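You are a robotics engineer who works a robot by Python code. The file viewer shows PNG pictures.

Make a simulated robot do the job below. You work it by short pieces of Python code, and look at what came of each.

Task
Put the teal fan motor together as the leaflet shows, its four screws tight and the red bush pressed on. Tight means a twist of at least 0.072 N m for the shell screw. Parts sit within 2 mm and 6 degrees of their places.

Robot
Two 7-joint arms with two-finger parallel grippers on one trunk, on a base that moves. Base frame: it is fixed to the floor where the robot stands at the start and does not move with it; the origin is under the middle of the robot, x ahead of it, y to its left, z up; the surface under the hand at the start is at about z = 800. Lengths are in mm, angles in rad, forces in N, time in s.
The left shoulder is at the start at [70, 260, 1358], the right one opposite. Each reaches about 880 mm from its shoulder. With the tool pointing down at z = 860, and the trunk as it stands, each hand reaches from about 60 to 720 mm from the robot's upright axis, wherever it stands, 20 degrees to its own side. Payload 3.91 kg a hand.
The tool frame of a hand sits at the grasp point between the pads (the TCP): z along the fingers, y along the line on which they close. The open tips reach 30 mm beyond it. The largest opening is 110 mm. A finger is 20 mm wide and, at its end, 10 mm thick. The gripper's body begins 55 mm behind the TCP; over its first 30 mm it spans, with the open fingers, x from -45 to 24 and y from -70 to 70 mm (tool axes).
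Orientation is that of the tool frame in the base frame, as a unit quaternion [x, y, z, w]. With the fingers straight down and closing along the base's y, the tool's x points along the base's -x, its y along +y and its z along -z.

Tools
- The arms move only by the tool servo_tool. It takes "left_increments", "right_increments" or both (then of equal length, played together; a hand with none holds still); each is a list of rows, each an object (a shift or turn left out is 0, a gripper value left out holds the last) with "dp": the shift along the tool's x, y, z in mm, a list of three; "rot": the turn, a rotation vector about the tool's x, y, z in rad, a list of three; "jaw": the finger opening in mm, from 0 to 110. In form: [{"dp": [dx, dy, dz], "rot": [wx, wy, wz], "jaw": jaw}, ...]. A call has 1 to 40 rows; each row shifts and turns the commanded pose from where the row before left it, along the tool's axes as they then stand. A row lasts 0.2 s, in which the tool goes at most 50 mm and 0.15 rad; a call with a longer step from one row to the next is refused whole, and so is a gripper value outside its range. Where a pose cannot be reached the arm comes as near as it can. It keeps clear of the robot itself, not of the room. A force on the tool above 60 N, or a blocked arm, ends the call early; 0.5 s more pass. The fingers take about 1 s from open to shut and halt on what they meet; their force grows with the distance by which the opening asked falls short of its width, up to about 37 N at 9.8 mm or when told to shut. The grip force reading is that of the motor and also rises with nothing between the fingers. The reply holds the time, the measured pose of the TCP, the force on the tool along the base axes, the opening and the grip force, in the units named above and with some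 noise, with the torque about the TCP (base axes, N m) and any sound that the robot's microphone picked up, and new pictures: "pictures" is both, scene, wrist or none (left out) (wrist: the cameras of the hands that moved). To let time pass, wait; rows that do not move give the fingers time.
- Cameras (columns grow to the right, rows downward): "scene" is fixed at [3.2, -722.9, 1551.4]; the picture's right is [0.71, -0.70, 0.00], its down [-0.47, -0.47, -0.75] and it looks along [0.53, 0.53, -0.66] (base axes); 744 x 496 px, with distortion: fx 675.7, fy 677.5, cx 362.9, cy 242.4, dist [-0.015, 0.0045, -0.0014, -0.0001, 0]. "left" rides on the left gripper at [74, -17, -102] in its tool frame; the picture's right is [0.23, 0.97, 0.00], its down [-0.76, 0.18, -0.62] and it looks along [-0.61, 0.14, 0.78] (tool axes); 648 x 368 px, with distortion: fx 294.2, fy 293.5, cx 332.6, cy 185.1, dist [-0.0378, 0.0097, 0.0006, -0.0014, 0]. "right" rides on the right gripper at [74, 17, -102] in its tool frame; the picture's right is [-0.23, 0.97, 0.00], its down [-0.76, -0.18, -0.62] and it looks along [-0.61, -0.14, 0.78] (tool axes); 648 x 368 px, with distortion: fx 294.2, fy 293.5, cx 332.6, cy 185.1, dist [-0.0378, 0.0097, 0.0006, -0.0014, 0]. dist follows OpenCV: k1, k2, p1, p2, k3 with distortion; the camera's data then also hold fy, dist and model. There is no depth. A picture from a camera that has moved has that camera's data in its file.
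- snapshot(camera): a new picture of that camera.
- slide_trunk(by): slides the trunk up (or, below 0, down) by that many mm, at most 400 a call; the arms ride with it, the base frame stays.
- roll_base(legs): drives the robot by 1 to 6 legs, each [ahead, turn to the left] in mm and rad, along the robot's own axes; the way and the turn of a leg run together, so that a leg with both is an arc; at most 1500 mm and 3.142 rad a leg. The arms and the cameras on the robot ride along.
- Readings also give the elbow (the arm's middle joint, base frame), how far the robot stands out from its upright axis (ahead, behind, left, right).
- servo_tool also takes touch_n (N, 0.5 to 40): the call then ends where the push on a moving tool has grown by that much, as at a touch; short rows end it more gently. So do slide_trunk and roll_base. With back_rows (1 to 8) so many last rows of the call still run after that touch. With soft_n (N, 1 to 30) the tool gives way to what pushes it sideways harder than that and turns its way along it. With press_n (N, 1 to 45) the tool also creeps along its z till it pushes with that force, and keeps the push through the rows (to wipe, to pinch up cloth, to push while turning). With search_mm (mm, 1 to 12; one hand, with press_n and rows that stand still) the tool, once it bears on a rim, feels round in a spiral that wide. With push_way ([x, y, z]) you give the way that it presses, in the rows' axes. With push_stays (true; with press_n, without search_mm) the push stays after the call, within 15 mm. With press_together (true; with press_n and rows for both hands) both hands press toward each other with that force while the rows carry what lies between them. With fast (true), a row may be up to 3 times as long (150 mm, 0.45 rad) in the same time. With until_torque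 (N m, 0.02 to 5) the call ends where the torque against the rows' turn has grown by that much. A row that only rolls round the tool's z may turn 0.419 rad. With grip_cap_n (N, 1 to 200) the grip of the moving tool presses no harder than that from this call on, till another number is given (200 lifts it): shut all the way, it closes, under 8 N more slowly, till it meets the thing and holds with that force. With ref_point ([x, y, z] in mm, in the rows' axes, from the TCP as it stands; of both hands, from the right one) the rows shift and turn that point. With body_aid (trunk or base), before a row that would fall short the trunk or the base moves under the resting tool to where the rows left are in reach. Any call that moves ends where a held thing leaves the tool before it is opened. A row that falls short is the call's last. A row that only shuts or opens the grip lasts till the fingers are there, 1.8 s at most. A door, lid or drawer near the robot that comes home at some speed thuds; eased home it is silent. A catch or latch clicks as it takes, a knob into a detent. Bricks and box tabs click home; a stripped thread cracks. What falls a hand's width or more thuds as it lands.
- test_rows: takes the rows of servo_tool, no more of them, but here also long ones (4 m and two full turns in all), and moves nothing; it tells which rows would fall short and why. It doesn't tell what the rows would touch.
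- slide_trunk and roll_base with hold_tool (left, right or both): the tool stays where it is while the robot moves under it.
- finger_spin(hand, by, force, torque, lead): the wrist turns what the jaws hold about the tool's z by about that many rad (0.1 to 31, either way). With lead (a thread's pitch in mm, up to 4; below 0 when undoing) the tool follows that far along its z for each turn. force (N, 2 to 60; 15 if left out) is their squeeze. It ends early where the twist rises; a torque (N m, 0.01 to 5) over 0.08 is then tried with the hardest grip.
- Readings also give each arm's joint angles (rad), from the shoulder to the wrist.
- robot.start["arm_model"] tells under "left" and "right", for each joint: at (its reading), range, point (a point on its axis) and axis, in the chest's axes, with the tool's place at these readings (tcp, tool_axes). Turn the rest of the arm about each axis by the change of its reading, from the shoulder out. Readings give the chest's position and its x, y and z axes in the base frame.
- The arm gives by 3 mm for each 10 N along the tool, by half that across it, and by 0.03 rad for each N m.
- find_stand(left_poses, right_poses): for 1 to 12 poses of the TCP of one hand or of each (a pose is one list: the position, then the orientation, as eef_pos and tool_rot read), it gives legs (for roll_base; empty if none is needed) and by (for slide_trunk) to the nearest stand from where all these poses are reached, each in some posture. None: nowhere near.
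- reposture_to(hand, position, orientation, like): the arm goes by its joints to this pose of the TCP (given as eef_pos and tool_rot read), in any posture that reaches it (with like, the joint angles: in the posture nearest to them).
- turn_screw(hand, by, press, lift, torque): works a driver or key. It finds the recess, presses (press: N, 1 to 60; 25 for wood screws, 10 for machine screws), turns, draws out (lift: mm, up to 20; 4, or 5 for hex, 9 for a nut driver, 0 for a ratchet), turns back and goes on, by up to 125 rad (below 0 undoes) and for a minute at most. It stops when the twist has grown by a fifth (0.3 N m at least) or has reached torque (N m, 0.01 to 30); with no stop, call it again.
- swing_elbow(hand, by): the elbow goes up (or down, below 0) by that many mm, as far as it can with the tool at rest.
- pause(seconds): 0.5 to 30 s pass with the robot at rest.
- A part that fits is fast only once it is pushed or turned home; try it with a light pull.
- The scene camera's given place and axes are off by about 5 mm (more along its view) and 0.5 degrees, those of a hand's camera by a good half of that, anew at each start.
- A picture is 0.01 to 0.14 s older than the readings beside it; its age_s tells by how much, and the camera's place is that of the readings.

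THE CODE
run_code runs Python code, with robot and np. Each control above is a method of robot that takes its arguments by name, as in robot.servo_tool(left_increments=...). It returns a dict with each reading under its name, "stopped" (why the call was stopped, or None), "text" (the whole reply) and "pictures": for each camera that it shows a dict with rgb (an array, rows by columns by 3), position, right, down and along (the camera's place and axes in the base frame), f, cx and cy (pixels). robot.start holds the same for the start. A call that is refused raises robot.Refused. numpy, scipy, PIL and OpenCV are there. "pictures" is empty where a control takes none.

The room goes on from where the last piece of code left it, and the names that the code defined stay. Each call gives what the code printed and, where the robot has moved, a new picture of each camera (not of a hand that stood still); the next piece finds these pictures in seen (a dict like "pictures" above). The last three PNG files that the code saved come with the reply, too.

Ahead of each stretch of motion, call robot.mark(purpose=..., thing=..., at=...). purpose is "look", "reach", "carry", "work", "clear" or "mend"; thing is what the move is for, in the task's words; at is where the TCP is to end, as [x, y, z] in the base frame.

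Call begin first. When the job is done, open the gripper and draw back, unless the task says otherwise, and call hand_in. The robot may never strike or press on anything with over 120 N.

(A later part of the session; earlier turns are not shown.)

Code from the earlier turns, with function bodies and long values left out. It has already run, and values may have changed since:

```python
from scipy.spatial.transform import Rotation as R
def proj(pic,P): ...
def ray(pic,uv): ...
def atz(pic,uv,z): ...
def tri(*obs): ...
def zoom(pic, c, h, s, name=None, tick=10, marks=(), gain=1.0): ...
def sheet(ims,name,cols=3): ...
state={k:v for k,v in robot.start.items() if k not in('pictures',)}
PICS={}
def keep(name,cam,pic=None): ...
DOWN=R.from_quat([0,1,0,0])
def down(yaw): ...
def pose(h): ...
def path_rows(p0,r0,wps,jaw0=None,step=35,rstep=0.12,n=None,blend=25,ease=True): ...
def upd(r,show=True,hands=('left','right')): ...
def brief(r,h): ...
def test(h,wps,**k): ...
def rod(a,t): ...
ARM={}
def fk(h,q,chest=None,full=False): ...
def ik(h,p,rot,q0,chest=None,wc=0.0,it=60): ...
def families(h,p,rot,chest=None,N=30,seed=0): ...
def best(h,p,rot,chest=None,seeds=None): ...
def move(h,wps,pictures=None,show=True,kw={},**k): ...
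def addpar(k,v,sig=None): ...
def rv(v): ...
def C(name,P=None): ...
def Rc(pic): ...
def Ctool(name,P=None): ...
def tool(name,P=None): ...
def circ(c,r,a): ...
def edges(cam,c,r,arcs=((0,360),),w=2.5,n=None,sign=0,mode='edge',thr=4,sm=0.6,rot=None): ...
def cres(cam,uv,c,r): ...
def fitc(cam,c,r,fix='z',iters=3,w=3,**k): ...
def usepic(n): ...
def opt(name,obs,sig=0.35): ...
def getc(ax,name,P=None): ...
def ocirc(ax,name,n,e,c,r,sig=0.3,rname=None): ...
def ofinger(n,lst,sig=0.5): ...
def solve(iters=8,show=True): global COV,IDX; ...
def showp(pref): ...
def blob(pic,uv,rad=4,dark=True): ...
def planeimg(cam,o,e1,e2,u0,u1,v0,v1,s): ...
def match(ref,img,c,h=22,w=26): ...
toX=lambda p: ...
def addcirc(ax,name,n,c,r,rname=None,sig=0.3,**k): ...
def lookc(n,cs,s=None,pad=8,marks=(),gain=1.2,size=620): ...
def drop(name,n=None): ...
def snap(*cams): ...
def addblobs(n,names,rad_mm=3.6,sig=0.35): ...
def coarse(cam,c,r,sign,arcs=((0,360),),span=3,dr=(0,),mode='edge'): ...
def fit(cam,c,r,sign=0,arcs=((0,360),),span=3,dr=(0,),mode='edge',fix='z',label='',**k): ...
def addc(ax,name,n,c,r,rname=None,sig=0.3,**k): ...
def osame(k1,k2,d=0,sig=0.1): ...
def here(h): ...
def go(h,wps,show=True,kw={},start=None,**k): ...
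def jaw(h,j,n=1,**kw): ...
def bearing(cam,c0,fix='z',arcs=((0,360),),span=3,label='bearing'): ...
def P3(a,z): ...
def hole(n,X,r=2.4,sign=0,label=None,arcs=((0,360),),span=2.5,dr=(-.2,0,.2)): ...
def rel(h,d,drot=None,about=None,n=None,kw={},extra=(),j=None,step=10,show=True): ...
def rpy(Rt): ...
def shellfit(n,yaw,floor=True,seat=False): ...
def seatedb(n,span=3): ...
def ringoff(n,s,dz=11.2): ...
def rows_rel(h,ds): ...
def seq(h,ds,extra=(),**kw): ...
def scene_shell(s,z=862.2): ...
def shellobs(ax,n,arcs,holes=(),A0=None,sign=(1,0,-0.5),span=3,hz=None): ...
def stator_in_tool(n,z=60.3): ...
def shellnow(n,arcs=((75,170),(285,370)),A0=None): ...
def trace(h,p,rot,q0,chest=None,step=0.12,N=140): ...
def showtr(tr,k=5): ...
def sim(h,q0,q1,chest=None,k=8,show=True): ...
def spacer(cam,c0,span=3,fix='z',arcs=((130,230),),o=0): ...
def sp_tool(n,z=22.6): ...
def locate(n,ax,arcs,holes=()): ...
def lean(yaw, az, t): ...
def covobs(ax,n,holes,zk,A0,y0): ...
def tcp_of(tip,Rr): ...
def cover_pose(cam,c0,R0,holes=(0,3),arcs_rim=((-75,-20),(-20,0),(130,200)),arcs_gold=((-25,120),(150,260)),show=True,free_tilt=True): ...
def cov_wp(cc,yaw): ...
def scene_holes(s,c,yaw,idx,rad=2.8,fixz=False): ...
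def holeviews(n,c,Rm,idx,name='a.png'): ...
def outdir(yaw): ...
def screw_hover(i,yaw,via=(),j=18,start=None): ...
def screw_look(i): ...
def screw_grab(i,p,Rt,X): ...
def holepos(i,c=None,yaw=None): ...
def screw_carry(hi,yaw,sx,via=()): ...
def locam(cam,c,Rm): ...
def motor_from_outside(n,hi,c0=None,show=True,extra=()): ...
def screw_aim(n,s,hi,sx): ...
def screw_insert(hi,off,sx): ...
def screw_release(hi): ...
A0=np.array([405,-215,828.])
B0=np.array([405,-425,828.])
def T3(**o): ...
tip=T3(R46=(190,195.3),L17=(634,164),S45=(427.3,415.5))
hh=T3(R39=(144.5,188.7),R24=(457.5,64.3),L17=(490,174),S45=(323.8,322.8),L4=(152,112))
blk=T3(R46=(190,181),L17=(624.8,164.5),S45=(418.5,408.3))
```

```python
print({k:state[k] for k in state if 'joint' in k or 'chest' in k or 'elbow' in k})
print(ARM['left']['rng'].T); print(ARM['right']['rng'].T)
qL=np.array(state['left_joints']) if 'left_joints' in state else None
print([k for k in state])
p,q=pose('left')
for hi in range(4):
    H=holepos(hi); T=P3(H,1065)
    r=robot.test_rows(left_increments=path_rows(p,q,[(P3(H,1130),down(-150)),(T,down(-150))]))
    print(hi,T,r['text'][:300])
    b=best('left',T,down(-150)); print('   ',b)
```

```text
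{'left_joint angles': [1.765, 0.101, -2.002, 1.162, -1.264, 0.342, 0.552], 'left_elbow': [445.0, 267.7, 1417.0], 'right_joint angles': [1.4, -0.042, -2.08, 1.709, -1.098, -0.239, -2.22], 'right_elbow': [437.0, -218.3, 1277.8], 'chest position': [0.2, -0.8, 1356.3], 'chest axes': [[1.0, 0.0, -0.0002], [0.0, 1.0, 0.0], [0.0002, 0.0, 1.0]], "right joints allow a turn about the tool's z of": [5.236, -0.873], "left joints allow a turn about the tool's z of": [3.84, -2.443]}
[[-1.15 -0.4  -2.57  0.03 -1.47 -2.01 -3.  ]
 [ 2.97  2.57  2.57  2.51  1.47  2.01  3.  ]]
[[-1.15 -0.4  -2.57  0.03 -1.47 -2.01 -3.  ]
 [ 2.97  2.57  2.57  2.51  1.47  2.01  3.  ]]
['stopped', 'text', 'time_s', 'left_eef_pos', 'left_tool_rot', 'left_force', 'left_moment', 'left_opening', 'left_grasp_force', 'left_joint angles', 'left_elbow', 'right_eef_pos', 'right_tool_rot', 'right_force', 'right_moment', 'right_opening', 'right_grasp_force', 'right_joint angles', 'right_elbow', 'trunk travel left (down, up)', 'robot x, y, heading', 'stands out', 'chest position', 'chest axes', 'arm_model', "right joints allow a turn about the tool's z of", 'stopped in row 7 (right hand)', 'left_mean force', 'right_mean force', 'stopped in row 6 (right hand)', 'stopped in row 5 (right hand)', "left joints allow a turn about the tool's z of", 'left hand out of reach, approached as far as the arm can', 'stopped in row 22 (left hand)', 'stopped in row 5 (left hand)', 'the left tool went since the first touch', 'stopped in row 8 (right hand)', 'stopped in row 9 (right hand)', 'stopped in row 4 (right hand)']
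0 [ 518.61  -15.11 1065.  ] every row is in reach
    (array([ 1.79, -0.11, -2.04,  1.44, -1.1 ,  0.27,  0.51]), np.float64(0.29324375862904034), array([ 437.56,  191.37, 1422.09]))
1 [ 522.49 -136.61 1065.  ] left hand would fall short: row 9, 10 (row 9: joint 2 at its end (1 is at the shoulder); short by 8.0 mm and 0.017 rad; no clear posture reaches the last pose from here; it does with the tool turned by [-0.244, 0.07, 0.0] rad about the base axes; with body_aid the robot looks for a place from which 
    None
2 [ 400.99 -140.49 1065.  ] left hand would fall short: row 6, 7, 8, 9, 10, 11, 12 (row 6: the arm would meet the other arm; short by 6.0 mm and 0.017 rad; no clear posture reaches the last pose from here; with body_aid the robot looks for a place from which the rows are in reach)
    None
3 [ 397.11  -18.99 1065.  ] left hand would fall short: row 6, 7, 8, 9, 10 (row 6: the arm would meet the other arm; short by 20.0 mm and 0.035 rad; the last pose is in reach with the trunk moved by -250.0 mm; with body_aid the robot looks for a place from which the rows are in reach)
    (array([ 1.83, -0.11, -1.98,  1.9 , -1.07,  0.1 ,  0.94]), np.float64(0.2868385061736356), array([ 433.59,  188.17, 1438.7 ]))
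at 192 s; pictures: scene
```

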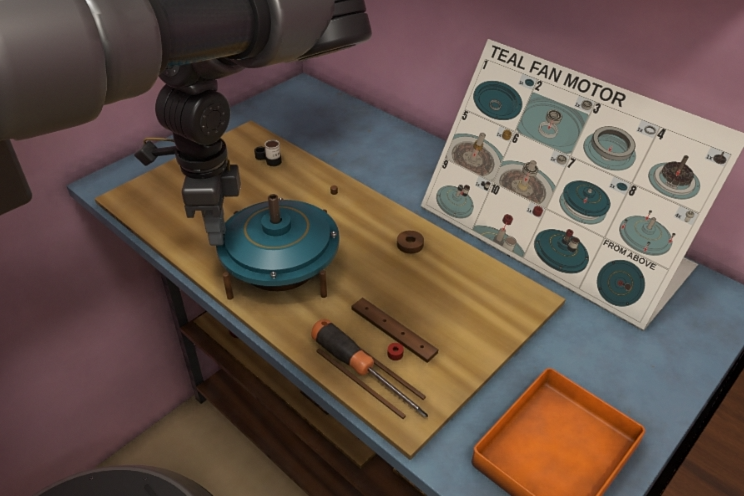

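```python
from scipy.optimize import least_squares
from scipy.interpolate import PchipInterpolator
sil={'R39':[(155,146),(170,151),(147.5,204),(180,214),(200,221),(215,226),(235,229.5),(248,230),(123.6,182),(127.5,167),(138,154.5),(127,195),(135,200.3),(262,193.5)],
 'L17':[(480,156.3),(500,156.5),(520,156.5),(540,157.8),(550,157),(480,188.5),(500,187.2),(520,185),(530,183),(541,180.3),(550,181),(464.8,178),(470,185.3),(562.7,168),(559,178.5),(558,158.8)],
 'R24':[(435.5,68),(440,76.5),(448,79.5),(460,77.5),(470,72),(478.5,60),(475.3,46),(468,26),(463,13)],
 'R46':[(154.5,15),(157,27),(165,37),(185,44.3),(205,47.5),(217,42),(222.5,25),(221.5,10),(155.5,3)],
 'R32':[(450,154.5),(459,145),(467,133),(481,126),(496,133),(512.5,151),(508,166),(495,174),(483,184),(472,199),(430,172.5),(415,187)],
 'L4':[(137.5,98),(143,88.5),(154,84),(168,90),(177.5,104),(172,116.5),(163,121),(120,111),(112,120),(107.5,128.5),(97.3,139),(102,147),(114,153.5),(122,150.5),(126.5,145),(140,139.5),(150,132)],
 'S45':[(311,333),(315,323.5),(324,318.6),(331.5,322.7),(345,334.5),(352,341.5),(361,349.5),(372,357.5),(373.8,362),(362,374.5),(356,371),(349,364),(338,358.5),(326,349),(315.7,340.3)]}
S=np.array([0,1,4,9,16,28,45,60,72,83,92,100,105,108.])
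def prof(x): 
    L=x[5]; s=S*L/108; return PchipInterpolator(s,np.abs(x[6:6+len(S)])),L
def axis_of(x): 
    Bt=np.array(x[:3]); d=np.array([x[3],-1,x[4]]); return Bt,d/np.linalg.norm(d)
rays={n:(C(n)['position'],ray(C(n),np.array(v,float))) for n,v in sil.items()}
def sd(x,P):
    f,L=prof(x); Bt,d=axis_of(x); s=(P-Bt)@d; rho=np.linalg.norm((P-Bt)-s[...,None]*d,axis=-1)
    ss=np.linspace(0,L,160); pr=f(ss); ss=np.r_[0,ss,L]; pr=np.r_[0,pr,0]
    return s,rho,ss,pr
def res(x):
    out=[]; f,L=prof(x); Bt,d=axis_of(x); ss=np.linspace(0,L,200); pr=f(ss); Cc=Bt+ss[:,None]*d
    u=np.cross(d,[0,0,1.]); u/=np.linalg.norm(u); v=np.cross(d,u); a=np.linspace(0,2*np.pi,90,endpoint=False)
    for n,(o,D) in rays.items():
        for dd in D:
            # signed distance of the ray to each circle, in the circle's plane, scaled
            t=((Cc-o)@d)/(dd@d) if abs(dd@d)>1e-3 else None
            W=Cc-o; W=W-np.outer(W@dd,dd)      # centre offsets seen along the ray
            e1=np.cross(dd,d); e1/=np.linalg.norm(e1); e2=np.cross(dd,e1); k=abs(dd@d)
            X=W@e1; Y=W@e2
            ex=X[:,None]+pr[:,None]*np.cos(a); ey=Y[:,None]+pr[:,None]*k*np.sin(a)
            dist=np.sqrt(ex**2+ey**2).min(1); ins=(X/np.maximum(pr,1e-3))**2+(Y/np.maximum(pr*k,1e-3))**2<1
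            out.append(-dist[ins].max() if ins.any() else dist.min())
    # shank through the black collar point and the tip
    for P in (tip,blk):
        w=P-Bt; w=w-(w@d)*d; out+=list(w[[0,2]]*1.5)
    out+=list(0.05*np.diff(x[6:],2)); out.append(0.3*(x[6]-4)); out.append(0.2*(x[-1]-7))
    return np.array(out)
x0=np.r_[406,-222,827,0.015,-0.04,108,[4,8,12,15,16,16,16,16,14.5,12.5,13,14,12,7]]
sol=least_squares(res,x0,loss='soft_l1',f_scale=0.5,diff_step=None,x_scale=np.r_[1,1,1,.01,.01,1,np.ones(len(S))],max_nfev=25,jac='3-point')
x=sol.x; print(x[:3],x[3:5]*57.3,x[5]); print(np.c_[S*x[5]/108,x[6:]].T); r_=res(x); i=0
for n,v in sil.items(): print(n,r_[i:i+len(v)].round(1)); i+=len(v)
print(r_[i:i+4]); Bt,dd=axis_of(x); print('length',(tip-Bt)@dd,'hole s',(hh-Bt)@dd,(hh-Bt)-((hh-Bt)@dd)*dd)
```

```text
[ 403.58 -223.93  829.27] [ 1.66 -3.33] 105.49340359683237
[[  0.     0.98   3.91   8.79  15.63  27.35  43.96  58.61  70.33  81.07  89.86  97.68 102.56 105.49]
 [  3.1    4.95   8.97  15.45  16.56  15.36  16.02  15.2   14.67  12.59  12.16  13.38  11.8    5.74]]
R39 [ 1.2  1.2  0.3  0.3  0.5  1.2  0.1 -0.4  0.2 -1.  -0.3  0.2  0.4  1.1]
L17 [ 0.2 -0.5 -0.7 -0.4 -1.  -0.6  0.3  0.1 -0.8 -0.6 -0.4  0.3 -0.8 -0.8  0.4 -0.5]
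R24 [-0.9 -0.3  0.3 -0.6  0.5  0.  -0.8  0.4 -0.1]
R46 [-0.5 -0.4 -0.3 -0.6  0.2  0.   0.5  0.6 -0.3]
R32 [-0.3  0.1  0.4  0.4  0.2  0.7  1.9  1.5  0.6  0.7 -1.2 -1.6]
L4 [-1.8 -0.4 -0.2  0.2  0.5  0.6 -0.2 -0.3 -0.5 -1.  -0.5 -1.5  0.2 -0.5 -0.8  0.6  0.1]
S45 [-1.  -1.8 -0.5  0.4 -0.5 -1.1  0.4  0.9  1.2  0.6  0.5 -0.6  0.8  0.5 -0.3]
[-0.1  -0.43  0.18  0.82]
length 207.46039619020223 hole s 16.408905116281193 [ 2.94 -0.74 14.22]
at 192 s; pictures: none, as the robot has not moved
```

```python
print(state['stands out'],state['robot x, y, heading'],state['trunk travel left (down, up)'])
def torobot(p,rot,th):
    Z=R.from_euler('z',-th,degrees=True); return Z.apply(np.array(p,float)),Z*rot
qL0=np.array(state['left_joint angles']); qR0=np.array(state['right_joint angles'])
def chk(h,p,rot,th,seed,label=''):
    pp,rr=torobot(p,rot,th); q,err,mg,el=ik(h,pp,rr,seed,None,wc=0.5,it=60)
    el=R.from_euler('z',th,degrees=True).apply(el)
    print('  %-14s'%label,q.round(2),'err %.1f mg %.2f'%(err,mg),'elbow',el.round()); return q
def hor(az): # right hand, camera up, tool z pointing to azimuth az
    a=np.radians(az); z=np.array([np.cos(a),np.sin(a),0]); x=np.array([0,0,1.]); return R.from_matrix(np.c_[x,np.cross(z,x),z])
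for th in (-12,-16):
    print('theta',th)
    for hi in range(4): chk('left',P3(holepos(hi),1062),down(-170),th,qL0,'L screw %d'%hi)
    chk('left',[629,148,865],down(-170),th,qL0,'L cap')
    chk('left',[460,-108,940],down(-180),th,qL0,'L cap place')
    q=chk('right',[405,-279,847],down(272),th,qR0,'R driver')
    chk('right',[456,-331,845],down(272),th,qR0,'R bush')
    chk('right',[460,-78,975],down(272),th,qR0,'R bush place')
    for az in (30,45,60,75,90):
        qq=q
        for u in np.linspace(0,1,6)[1:]:
            rr=down(272)*R.from_rotvec((down(272).inv()*hor(az)).as_rotvec()*u); pp=np.array([405,-279,950.])*(1-u)+u*np.array([400,-150,1060.])
            a,b=torobot(pp,rr,th); qq,err,mg,el=ik('right',a,b,qq,None,wc=0.5,it=40)
        chk('right',[400,-150,1060],hor(az),th,qq,'R hand az %d'%az)
print(robot.find_stand(left_poses=[list(P3(holepos(i),1065))+list(down(-170).as_quat()) for i in range(4)]))
```

```text
[680.0, 284.0, 351.0, 325.0] [-1.0, 1.3, -0.0] [-866.0, 74.0]
theta -12
  L screw 0      [ 1.81  0.17 -2.07  1.71 -1.08  0.17  0.34] err 0.0 mg 0.38 elbow [ 492.  197. 1431.]
  L screw 1      [ 1.76 -0.15 -2.06  1.3  -1.12  0.32  0.29] err 0.0 mg 0.25 elbow [ 463.   81. 1413.]
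  L screw 2      [ 1.8  -0.19 -1.98  1.71 -1.09  0.16  0.71] err 0.0 mg 0.21 elbow [ 453.   68. 1429.]
  L screw 3      [ 1.83  0.09 -2.03  2.11 -1.06  0.01  0.78] err 0.0 mg 0.40 elbow [ 485.  167. 1442.]
  L cap          [ 1.28  0.41 -1.87  1.06 -1.08 -0.04 -0.51] err 0.0 mg 0.39 elbow [ 481.  291. 1243.]
  L cap place    [ 1.48 -0.09 -2.02  1.44 -1.12 -0.04  0.18] err 0.0 mg 0.31 elbow [ 473.  102. 1309.]
  R driver       [ 1.25  0.41 -1.99  1.61 -1.04 -0.31 -2.2 ] err 0.0 mg 0.43 elbow [ 318. -461. 1233.]
  R bush         [ 1.28  0.42 -1.99  1.39 -0.99 -0.17 -2.42] err 0.0 mg 0.47 elbow [ 318. -467. 1242.]
  R bush place   [ 1.58 -0.11 -2.03  1.52 -1.11  0.03 -1.75] err 0.0 mg 0.29 elbow [ 394. -278. 1345.]
  R hand az 30   [ 0.3   0.67 -1.31  2.2   0.57 -0.29 -2.79] err 0.0 mg 0.21 elbow [  69. -497. 1057.]
  R hand az 45   [ 0.44  0.78 -1.32  2.14  0.29 -0.11 -2.53] err 0.0 mg 0.37 elbow [  92. -537. 1098.]
  R hand az 60   [ 0.59  0.82 -1.34  2.04  0.07  0.15 -2.38] err 0.0 mg 0.48 elbow [ 119. -554. 1128.]
  R hand az 75   [ 0.75  0.81 -1.41  1.9  -0.09  0.44 -2.31] err 0.0 mg 0.61 elbow [ 156. -557. 1153.]
  R hand az 90   [ 0.94  0.74 -1.55  1.75 -0.18  0.73 -2.3 ] err 0.0 mg 0.70 elbow [ 203. -548. 1179.]
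theta -16
  L screw 0      [ 1.82  0.26 -2.08  1.8  -1.09  0.13  0.39] err 0.0 mg 0.38 elbow [ 509.  197. 1432.]
  L screw 1      [ 1.78 -0.05 -2.06  1.41 -1.1   0.28  0.36] err 0.0 mg 0.35 elbow [ 483.   82. 1419.]
  L screw 2      [ 1.81 -0.12 -2.    1.79 -1.08  0.14  0.77] err 0.0 mg 0.29 elbow [ 470.   61. 1433.]
  L screw 3      [ 1.84  0.15 -2.05  2.18 -1.06 -0.02  0.84] err 0.0 mg 0.33 elbow [ 501.  158. 1443.]
  L cap          [ 1.27  0.53 -1.85  1.17 -1.07 -0.08 -0.46] err 0.0 mg 0.40 elbow [ 495.  302. 1246.]
  L cap place    [ 1.49 -0.   -2.03  1.53 -1.11 -0.06  0.25] err 0.0 mg 0.36 elbow [ 492.   98. 1313.]
  R driver       [ 1.27  0.32 -2.    1.54 -1.04 -0.27 -2.24] err 0.0 mg 0.43 elbow [ 304. -453. 1234.]
  R bush         [ 1.29  0.32 -2.02  1.3  -0.99 -0.12 -2.45] err 0.0 mg 0.48 elbow [ 307. -455. 1243.]
  R bush place   [ 1.56 -0.2  -2.02  1.42 -1.12  0.06 -1.82] err 0.0 mg 0.21 elbow [ 375. -273. 1341.]
  R hand az 30   [ 0.4   0.63 -1.4   2.16  0.56 -0.3  -2.74] err 0.0 mg 0.26 elbow [  67. -496. 1060.]
  R hand az 45   [ 0.52  0.72 -1.37  2.1   0.26 -0.1  -2.5 ] err 0.0 mg 0.42 elbow [  84. -532. 1096.]
  R hand az 60   [ 0.66  0.75 -1.38  1.99  0.04  0.17 -2.36] err 0.0 mg 0.53 elbow [ 110. -548. 1124.]
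  R hand az 75   [ 0.82  0.72 -1.46  1.85 -0.11  0.46 -2.3 ] err 0.0 mg 0.67 elbow [ 148. -550. 1151.]
  R hand az 90   [ 0.99  0.65 -1.6   1.68 -0.19  0.76 -2.28] err 0.0 mg 0.72 elbow [ 196. -540. 1180.]
{'stopped': None, 'text': 'legs: [[0.0, -1.571], [225.0, 0.0], [0.0, 1.571]]\nby: 0.0', 'legs': [[0.0, -1.571], [225.0, 0.0], [0.0, 1.571]], 'by': 0.0, 'pictures': {}}
at 192 s; pictures: scene
```

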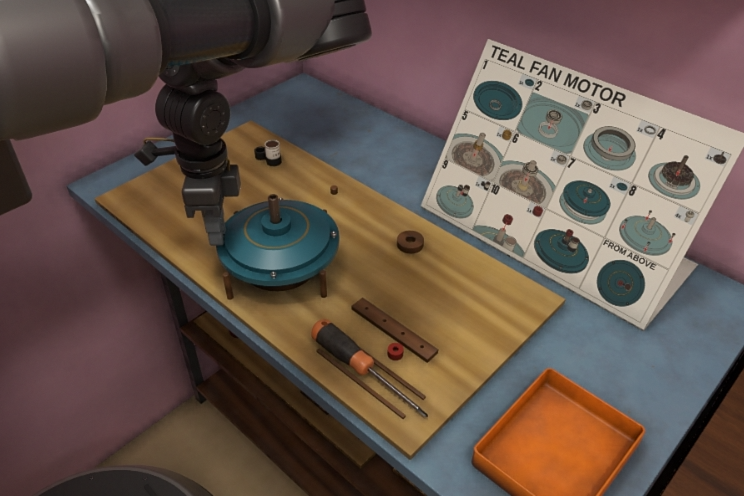

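```python
p,q=pose('right')
robot.mark(purpose='clear',thing='shell screw',at=(p+[-3,0,45]).tolist())
go('right',[(p+[0,0,18],q,16),(p+[-3,0,48],q,50)],start=(p,q),step=25)
robot.mark(purpose='reach',thing='screwdriver',at=[405,-279,847])
r=robot.roll_base(legs=[[0,-0.25]]); brief(r,'right'); print(r['text'])
```

```text
t=192.8 right [389.4 -18.8 948.1] rpy [ -0.02  -0.26 -43.18] F [1.1, -0.3, 0.4] M [-0.02, 0.01, -0.01] open 49.7 grip 0.1 stop: None
   > right joints allow a turn about the tool's z of: [5.061, -1.047]
   cam-tool [388.65 -16.54 948.15] rpy [  0.03  -0.23 -43.29] err [-1.85  1.06 -1.05]
t=194.5 right [ 371.6 -116.2  949.1] rpy [  0.    0.  -57.9] F [0.2, -0.4, -0.2] M [-0.01, 0.01, 0.03] open 49.7 grip 0.1 stop: None
time_s: 194.5
left_eef_pos: [627.4, -48.2, 1097.2]
left_tool_rot: [0.922, 0.388, -0.002, 0.002]
left_force: [0.1, -0.2, 0.0]
left_moment: [0.0, -0.01, 0.0]
left_opening: 57.4
left_grasp_force: 0.0
left_joint angles: [1.765, 0.099, -2.002, 1.161, -1.264, 0.342, 0.55]
left_elbow: [501.1, 149.1, 1415.6]
right_eef_pos: [371.6, -116.2, 949.1]
right_tool_rot: [0.484, 0.875, 0.0, 0.0]
right_force: [0.2, -0.4, -0.2]
right_moment: [-0.01, 0.01, 0.03]
right_opening: 49.7
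right_grasp_force: 0.1
right_joint angles: [1.489, -0.026, -2.016, 1.829, -1.162, -0.19, -2.122]
right_elbow: [375.8, -328.3, 1310.5]
trunk travel left (down, up): [-866.0, 74.0]
robot x, y, heading: [0.3, 2.2, -0.254]
stands out: [680.0, 284.0, 350.0, 326.0]
chest position: [-1.2, -1.5, 1355.8]
chest axes: [[0.9677, -0.2522, -0.0001], [0.2522, 0.9677, 0.0006], [-0.0001, -0.0006, 1.0]]
at 195 s; pictures: scene, right, left
```

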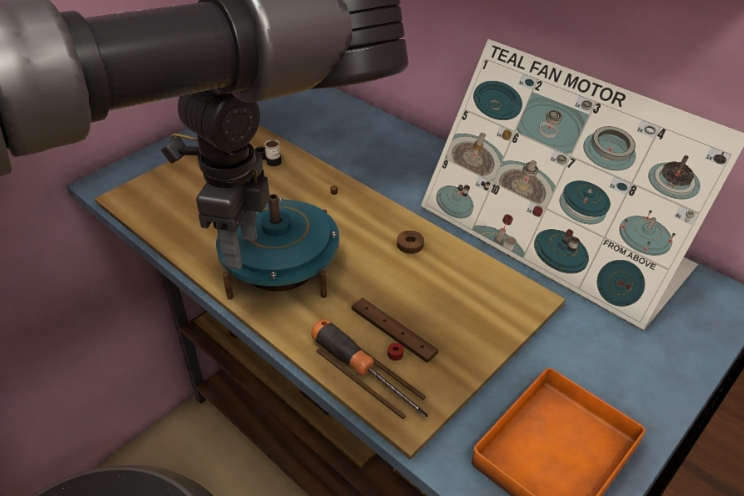

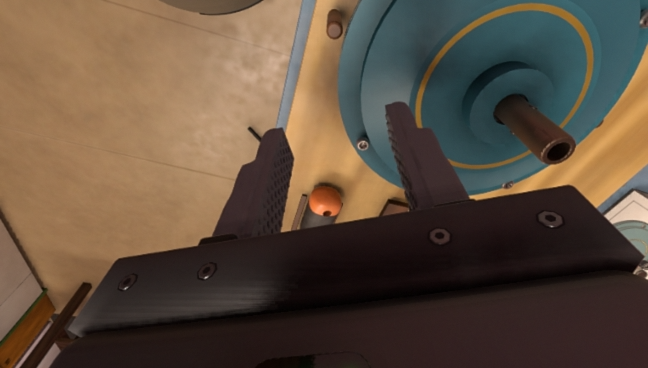

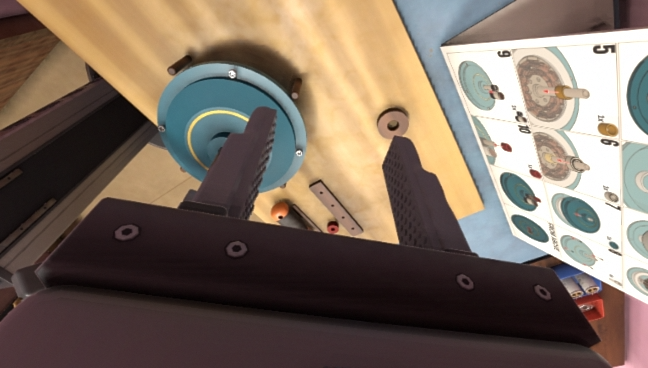

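```python
nl,nr=snap('left','right')
TH=np.degrees(state['robot x, y, heading'][2])
hd=np.array([holepos(i)+[0,0,6.5] for i in range(4)])
sheet([zoom(PICS[nl],(235,125),(90,75),4.5,marks=[proj(C(nl),hd),proj(C(nl),hh)]),zoom(PICS[nr],(450,140),(140,85),3.6,marks=[proj(C(nr),hd),proj(C(nr),hh),proj(C(nr),circ(np.array([459.3,-78,945.]),7.5,np.linspace(0,6.28,16)))])],'a.png',2)
DRV0=(Bt.copy(),dd.copy())
xg=-dd; zg=np.array([0,0,-1.]); zg-=xg*(zg@xg); zg/=np.linalg.norm(zg); RG=R.from_matrix(np.c_[xg,np.cross(zg,xg),zg])
G=Bt+55*dd-21*zg; print('grasp',G,(RG*DOWN.inv()).as_euler('xyz',degrees=True))
p,q=pose('right')
wps=[(np.array([398,-240,935.]),RG,56),(G-45*zg,RG,56)]
r=test('right',wps); assert 'fall short' not in r['text']
go('right',wps,start=(p,q),step=32,blend=20)
n,s=snap('right','scene')
def drv_marks(cam,Bt,dd,x=x):
    f,L=prof(x); u=np.cross(dd,[0.3,0.2,1.]); u/=np.linalg.norm(u); out=[]
    for s_ in list(np.linspace(2,L-1,26))+list(np.linspace(L+5,200,10)):
        c=Bt+s_*dd; w=np.cross(dd,c-cam['position']); w/=np.linalg.norm(w); r_=float(f(s_)) if s_<L else 3
        out+=[c+r_*w,c-r_*w]
    out+=[Bt,Bt+207.4*dd]
    return proj(cam,np.array(out))
sheet([zoom(PICS[n],(335,130),(110,110),4,gain=1.3,marks=[drv_marks(C(n),Bt,dd),proj(C(n),hh)]),zoom(PICS[s],(370,355),(70,70),6,gain=1.3,marks=[drv_marks(C(s),Bt,dd)])],'b.png',2)
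```

```text
pics ['L21', 'R53']
grasp [ 405.2  -280.03  847.04] [  0.     3.33 -88.34]
9 every row is in reach
t=196.7 right [ 406.7 -283.1  891.8] rpy [ -0.04   3.16 -88.38] F [-1.2, -0.1, -0.5] M [-0.01, 0.0, 0.0] open 56.0 grip 0.1 stop: None
   > right joints allow a turn about the tool's z of: [5.236, -1.047]
   cam-tool [ 406.28 -281.44  890.8 ] rpy [  0.14   3.2  -88.43] err [ 1.    1.2  -1.17]
pics ['R54', 'S46']
at 197 s; pictures: scene, right, b.png
```

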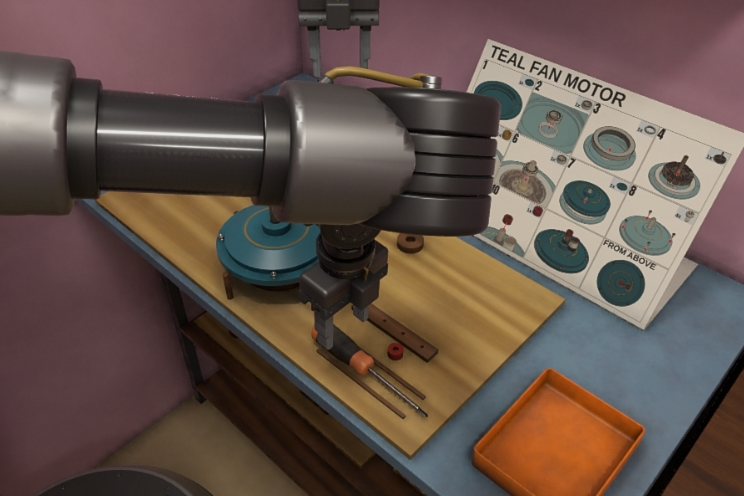

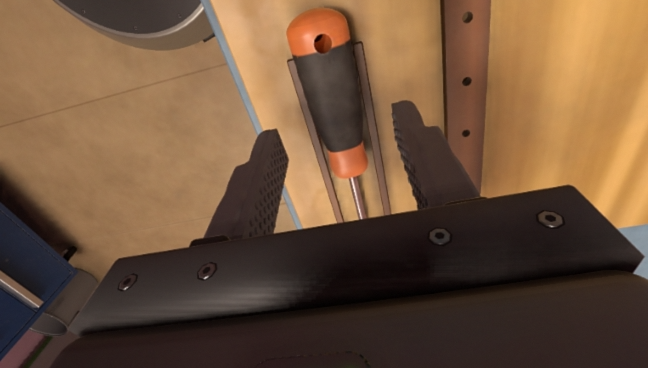

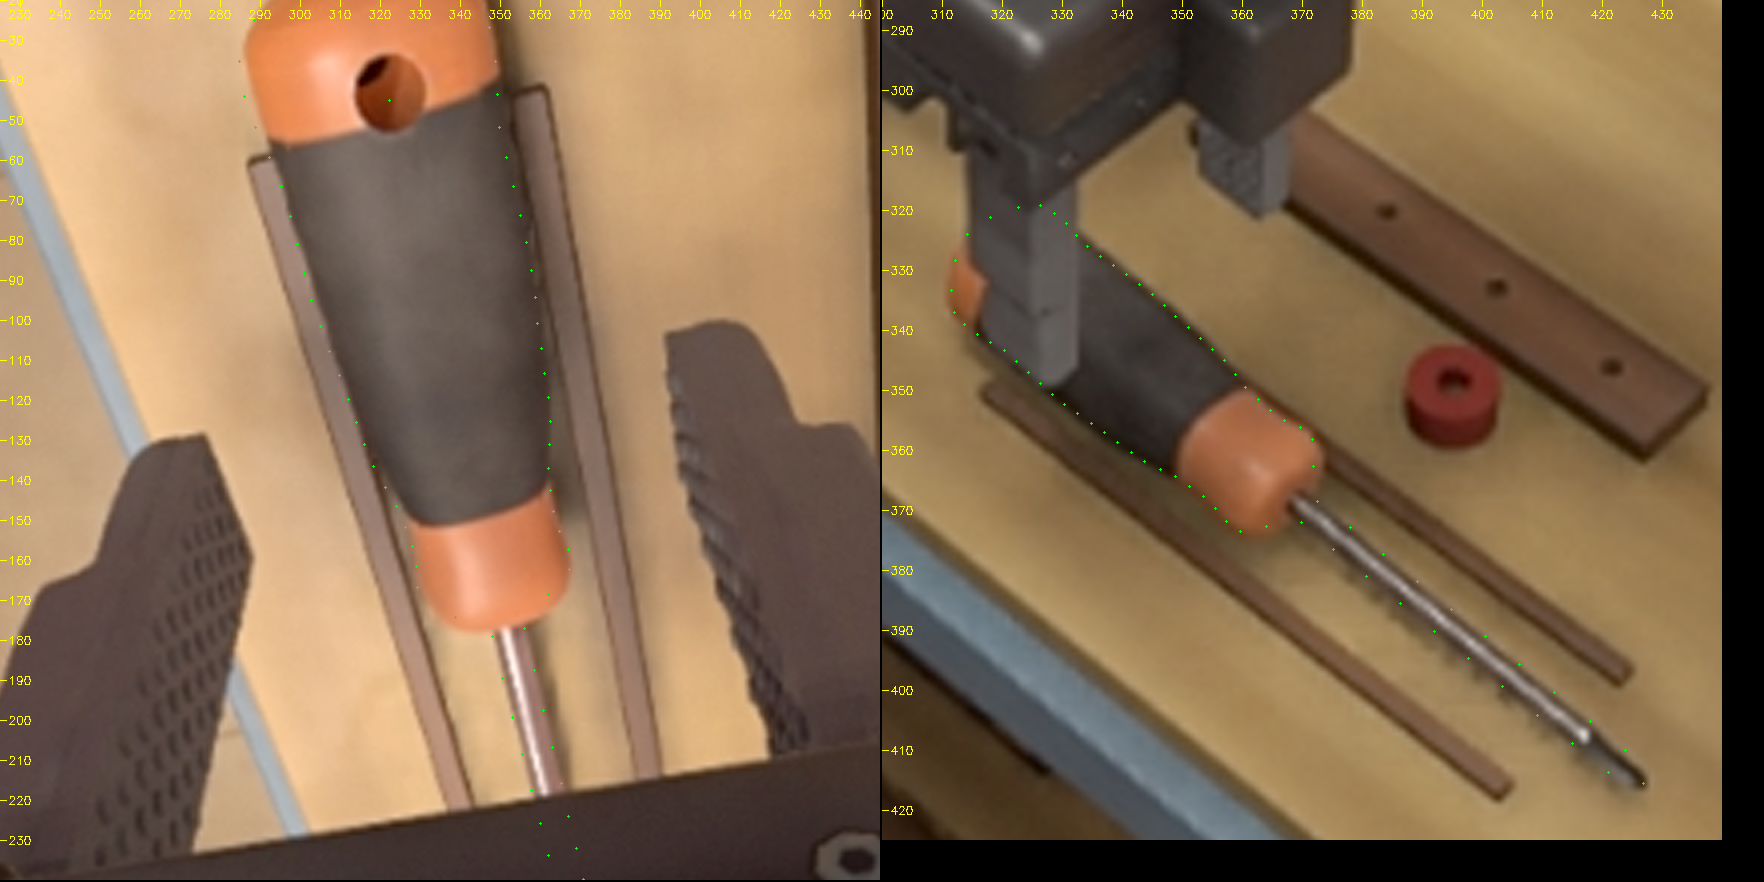

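```python
p,q=pose('right'); pc,Rt=tool(n)
d=G+[0.3,0,0.3]-pc
rows=path_rows(p,q,[(p+d*[1,1,0.6],q,48),(p+d,q,48)],step=14)
r=robot.servo_tool(right_increments=rows,touch_n=5); brief(r,'right')
n=snap('right'); pc,Rt=tool(n); print('axis pt in tool',Rt.T@(Bt+55*dd-pc),'dir',Rt.T@dd)
sheet([zoom(PICS[n],(335,120),(120,120),3.6,gain=1.3,marks=[drv_marks(C(n),Bt,dd),proj(C(n),hh)])],'b.png',1)
```

```text
t=199.0 right [ 404.2 -279.9  848.3] rpy [ -0.03   3.32 -88.38] F [-0.5, -0.1, -0.3] M [-0.01, -0.04, 0.0] open 47.6 grip 0.1 stop: None
   > right joints allow a turn about the tool's z of: [5.411, -0.873]
pics ['R55']
axis pt in tool [-1.71  0.05 21.72] dir [-1.  0.  0.]
at 199 s; pictures: scene, right, b.png
```

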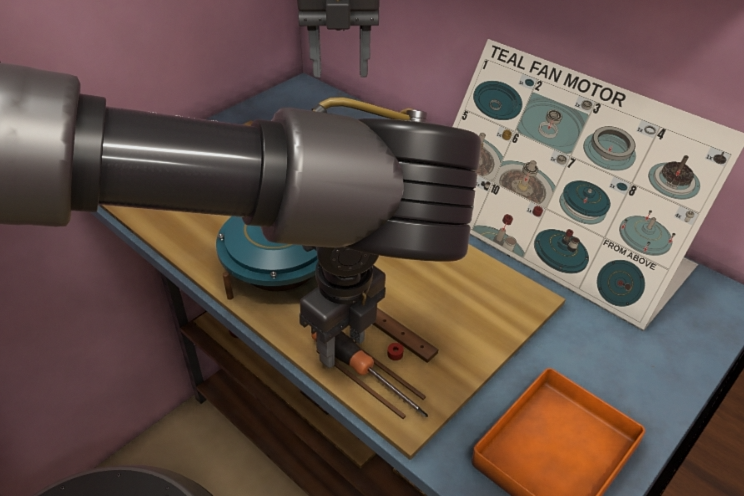

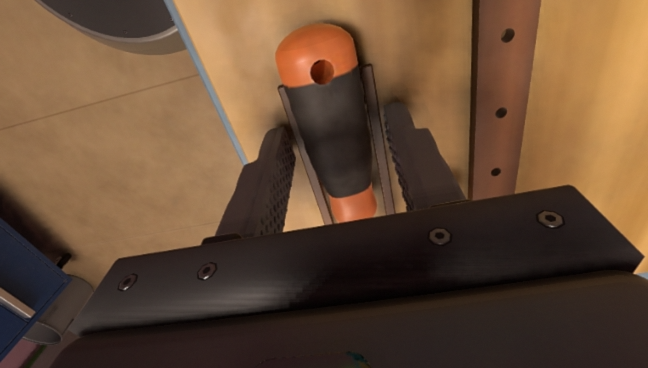

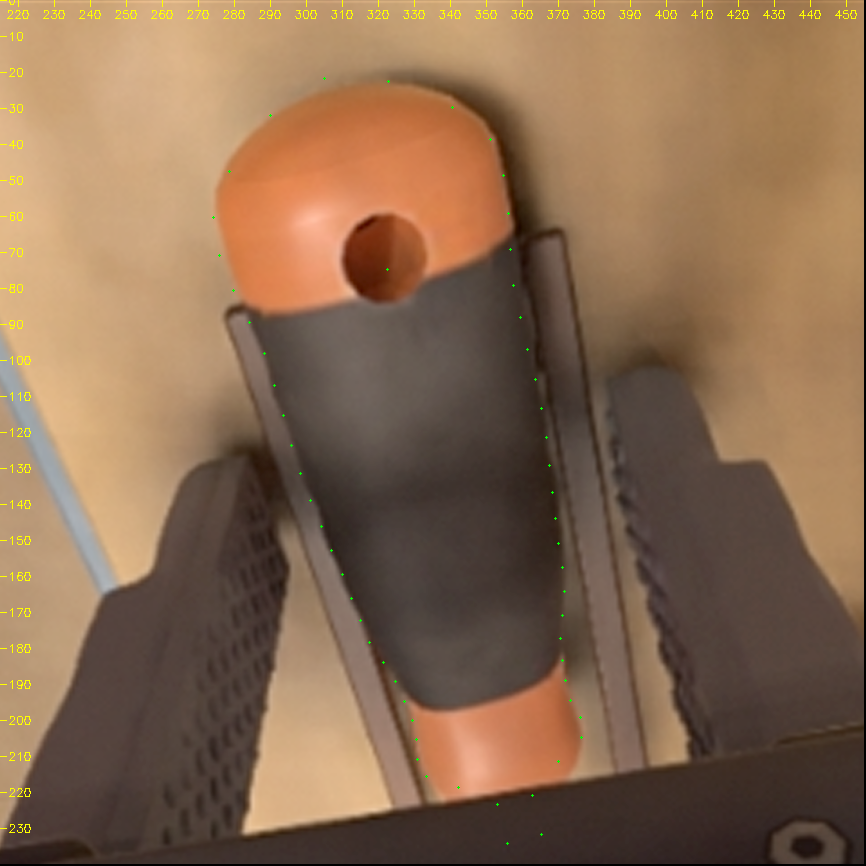

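```python
DRV_TCP=(pose('right')[0].copy(),pose('right')[1],tool(n))
r=jaw('right',0,grip_cap_n=200)
n=snap('right'); pc,Rt=tool(n)
sheet([zoom(PICS[n],(335,120),(120,120),3.6,gain=1.3,marks=[drv_marks(C(n),Bt,dd),proj(C(n),hh)])],'b.png',1)
# plan the hand-over
p,q=pose('right')
for az in (75,90):
  for HO in (np.array([395,-150,1045.]),):
    Rh=hor(az); T=HO-Rh.apply([0,0,21.5])
    wps=[(p+[0,0,30],q),(p+[0,5,90],q),(np.array([400,-235,1050.]),q*R.from_rotvec((q.inv()*Rh).as_rotvec()*0.55)),(T,Rh)]
    print(az,HO); r=test('right',wps)
```

```text
t=200.0 right [ 404.3 -280.1  848. ] rpy [ -0.04   3.16 -88.38] F [-1.1, 0.4, 0.5] M [-0.03, 0.0, -0.03] open 32.3 grip 37.2 stop: None
   > right joints allow a turn about the tool's z of: [5.411, -0.873]
pics ['R56']
75 [ 395. -150. 1045.]
18 every row is in reach
90 [ 395. -150. 1045.]
18 every row is in reach
at 200 s; pictures: scene, right, b.png
```

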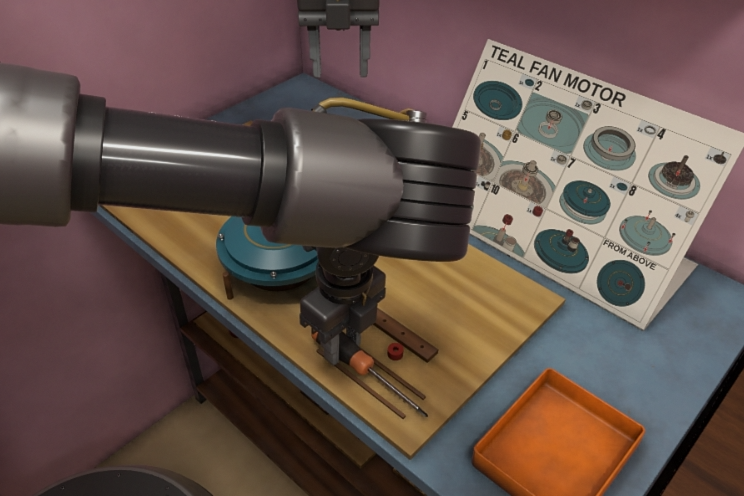

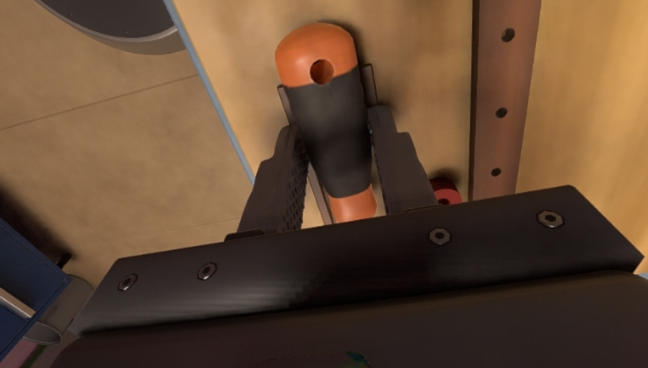

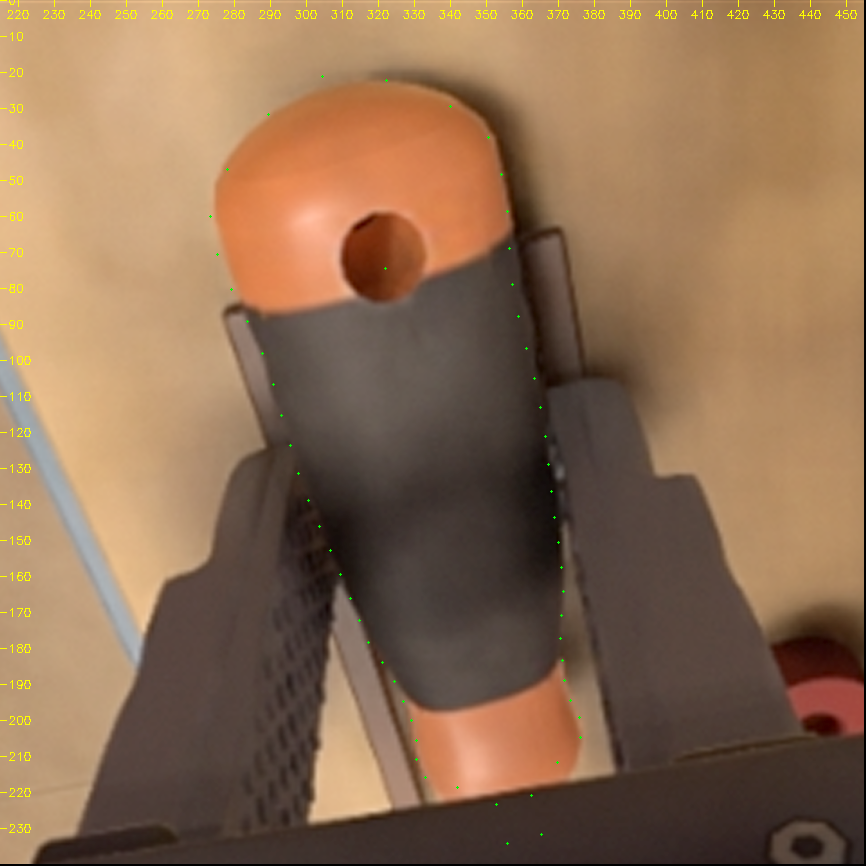

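```python
def both_rows(wl,wr,n,**k):
    pl,ql=pose('left'); pr,qr=pose('right')
    return dict(left_increments=path_rows(pl,ql,wl,n=n,**k),right_increments=path_rows(pr,qr,wr,n=n,**k))
def play(h,rows):
    p,q=pose(h); out=[]
    for r in rows:
        p=p+q.apply(r.get('dp',[0,0,0])); q=q*R.from_rotvec(r.get('rot',[0,0,0])); out.append((p.copy(),q))
    return out
HO=np.array([397,-152,1055.]); Rh=hor(90); SG=53.3
p,q=pose('right'); pl,ql=pose('left')
T=HO-Rh.apply([0,0,21.5]); rv_=(q.inv()*Rh).as_rotvec()
wr=[(p+[0,0,35],q),(p+[0,8,105],q*R.from_rotvec(rv_*0.1)),(np.array([400,-230,1045.]),q*R.from_rotvec(rv_*0.55)),(T,Rh)]
LH=HO+[0,0,SG+50]
wl=[(np.array([560,-70,1150.]),down(-150),56),(np.array([460,-120,1172.]),down(-170),56),(LH,down(-180),56)]
a=both_rows(wl,wr,20)
for (pr_,qr_),(pl_,ql_) in zip(play('right',a['right_increments']),play('left',a['left_increments'])):
    print('tip',(pr_+qr_.apply([-154,0,21.5])).round(),'butt',(pr_+qr_.apply([SG,0,21.5])).round(),'left',pl_.round())
print(max(np.linalg.norm(r['rot']) for r in a['right_increments']),max(np.linalg.norm(r['dp']) for r in a['right_increments']))
print(robot.test_rows(**a)['text'])
a2={k:list(v) for k,v in a.items()}
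a2['left_increments']+= [{'dp':[0,0,24]}]*3; a2['right_increments']+=[{}]*3
print(robot.test_rows(**a2)['text'])
```

```text
tip [ 409. -433.  826.] butt [ 403. -226.  838.] left [ 624.  -49. 1100.]
tip [ 409. -432.  846.] butt [ 403. -226.  857.] left [ 616.  -52. 1106.]
tip [ 408. -429.  867.] butt [ 403. -223.  888.] left [ 604.  -55. 1115.]
tip [ 408. -423.  886.] butt [ 403. -219.  919.] left [ 592.  -59. 1124.]
tip [ 408. -415.  898.] butt [ 403. -214.  945.] left [ 581.  -63. 1133.]
tip [ 407. -404.  899.] butt [ 402. -207.  966.] left [ 569.  -67. 1142.]
tip [ 406. -391.  899.] butt [ 402. -201.  984.] left [ 557.  -72. 1149.]
tip [ 405. -376.  900.] butt [ 401. -196. 1002.] left [ 544.  -78. 1153.]
tip [ 404. -361.  902.] butt [ 401. -191. 1021.] left [ 531.  -85. 1156.]
tip [ 403. -344.  904.] butt [ 400. -187. 1039.] left [ 517.  -91. 1159.]
tip [ 403. -327.  908.] butt [ 400. -183. 1057.] left [ 504.  -98. 1162.]
tip [ 402. -308.  909.] butt [ 399. -179. 1072.] left [ 490. -105. 1165.]
tip [ 401. -287.  906.] butt [ 399. -174. 1080.] left [ 477. -111. 1168.]
tip [ 400. -265.  901.] butt [ 399. -170. 1085.] left [ 464. -118. 1170.]
tip [ 400. -243.  899.] butt [ 398. -165. 1091.] left [ 450. -125. 1169.]
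tip [ 399. -220.  897.] butt [ 398. -162. 1096.] left [ 437. -132. 1167.]
tip [ 398. -198.  897.] butt [ 398. -158. 1100.] left [ 424. -138. 1164.]
tip [ 398. -175.  898.] butt [ 397. -155. 1105.] left [ 410. -145. 1161.]
tip [ 397. -159.  900.] butt [ 397. -153. 1107.] left [ 401. -150. 1159.]
tip [ 397. -152.  901.] butt [ 397. -152. 1108.] left [ 397. -152. 1158.]
0.09587976146068723 27.926390339789908
every row is in reach
every row is in reach
at 200 s; pictures: scene
```

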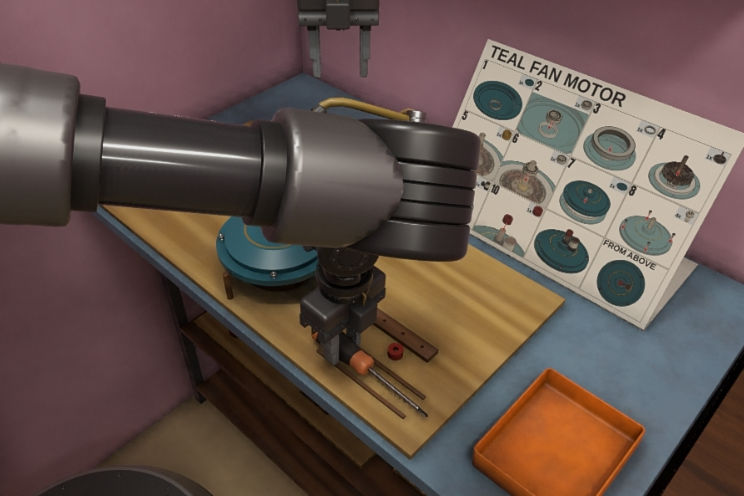

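```python
robot.mark(purpose='carry',thing='screwdriver, upright, to the left hand',at=T.tolist())
r=robot.servo_tool(**a); brief(r,'right'); brief(r,'left')
nl,nr,s=snap('left','right','scene')
pr_,Rr_=tool(nr); Bn=pr_+Rr_@[SG,0,21.7]; dn=Rr_@[-1,0,0.]
print('butt',Bn,'dir',dn)
sheet([zoom(PICS[nl],(335,130),(80,80),5,gain=1.3,marks=[proj(C(nl),circ(Bn+15*dn,16,np.linspace(0,6.28,30))),proj(C(nl),Bn+207.4*dn)]),zoom(PICS[nr],(335,120),(120,120),3.3,gain=1.3,marks=[drv_marks(C(nr),Bn,dn)])],'a.png',2)
sheet([zoom(PICS[s],proj(C(s),Bn+100*dn),(70,90),5,gain=1.3,marks=[drv_marks(C(s),Bn,dn)])],'b.png',1)
```

```text
solution.py:74: UserWarning: Gimbal lock detected. Setting third angle to zero since it is not possible to uniquely determine all angles.
t=204.5 right [ 398.4 -173.8 1056.2] rpy [89.77 90.    0.  ] F [0.3, 0.0, -1.4] M [0.0, 0.02, 0.04] open 32.3 grip 37.0 stop: None
   > left joints allow a turn about the tool's z of: [3.665, -2.443]
   > right joints allow a turn about the tool's z of: [5.76, -0.873]
t=204.5 left [ 396.8 -150.9 1158.2] rpy [ -0.11   0.11 179.77] F [0.4, 0.1, 0.2] M [0.01, -0.03, -0.02] open 55.5 grip 0.1 stop: None
   > left joints allow a turn about the tool's z of: [3.665, -2.443]
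   > right joints allow a turn about the tool's z of: [5.76, -0.873]
pics ['L22', 'R57', 'S47']
butt [ 396.39 -152.21 1109.82] dir [ 0.  0. -1.]
at 205 s; pictures: scene, right, left, a.png, b.png
```

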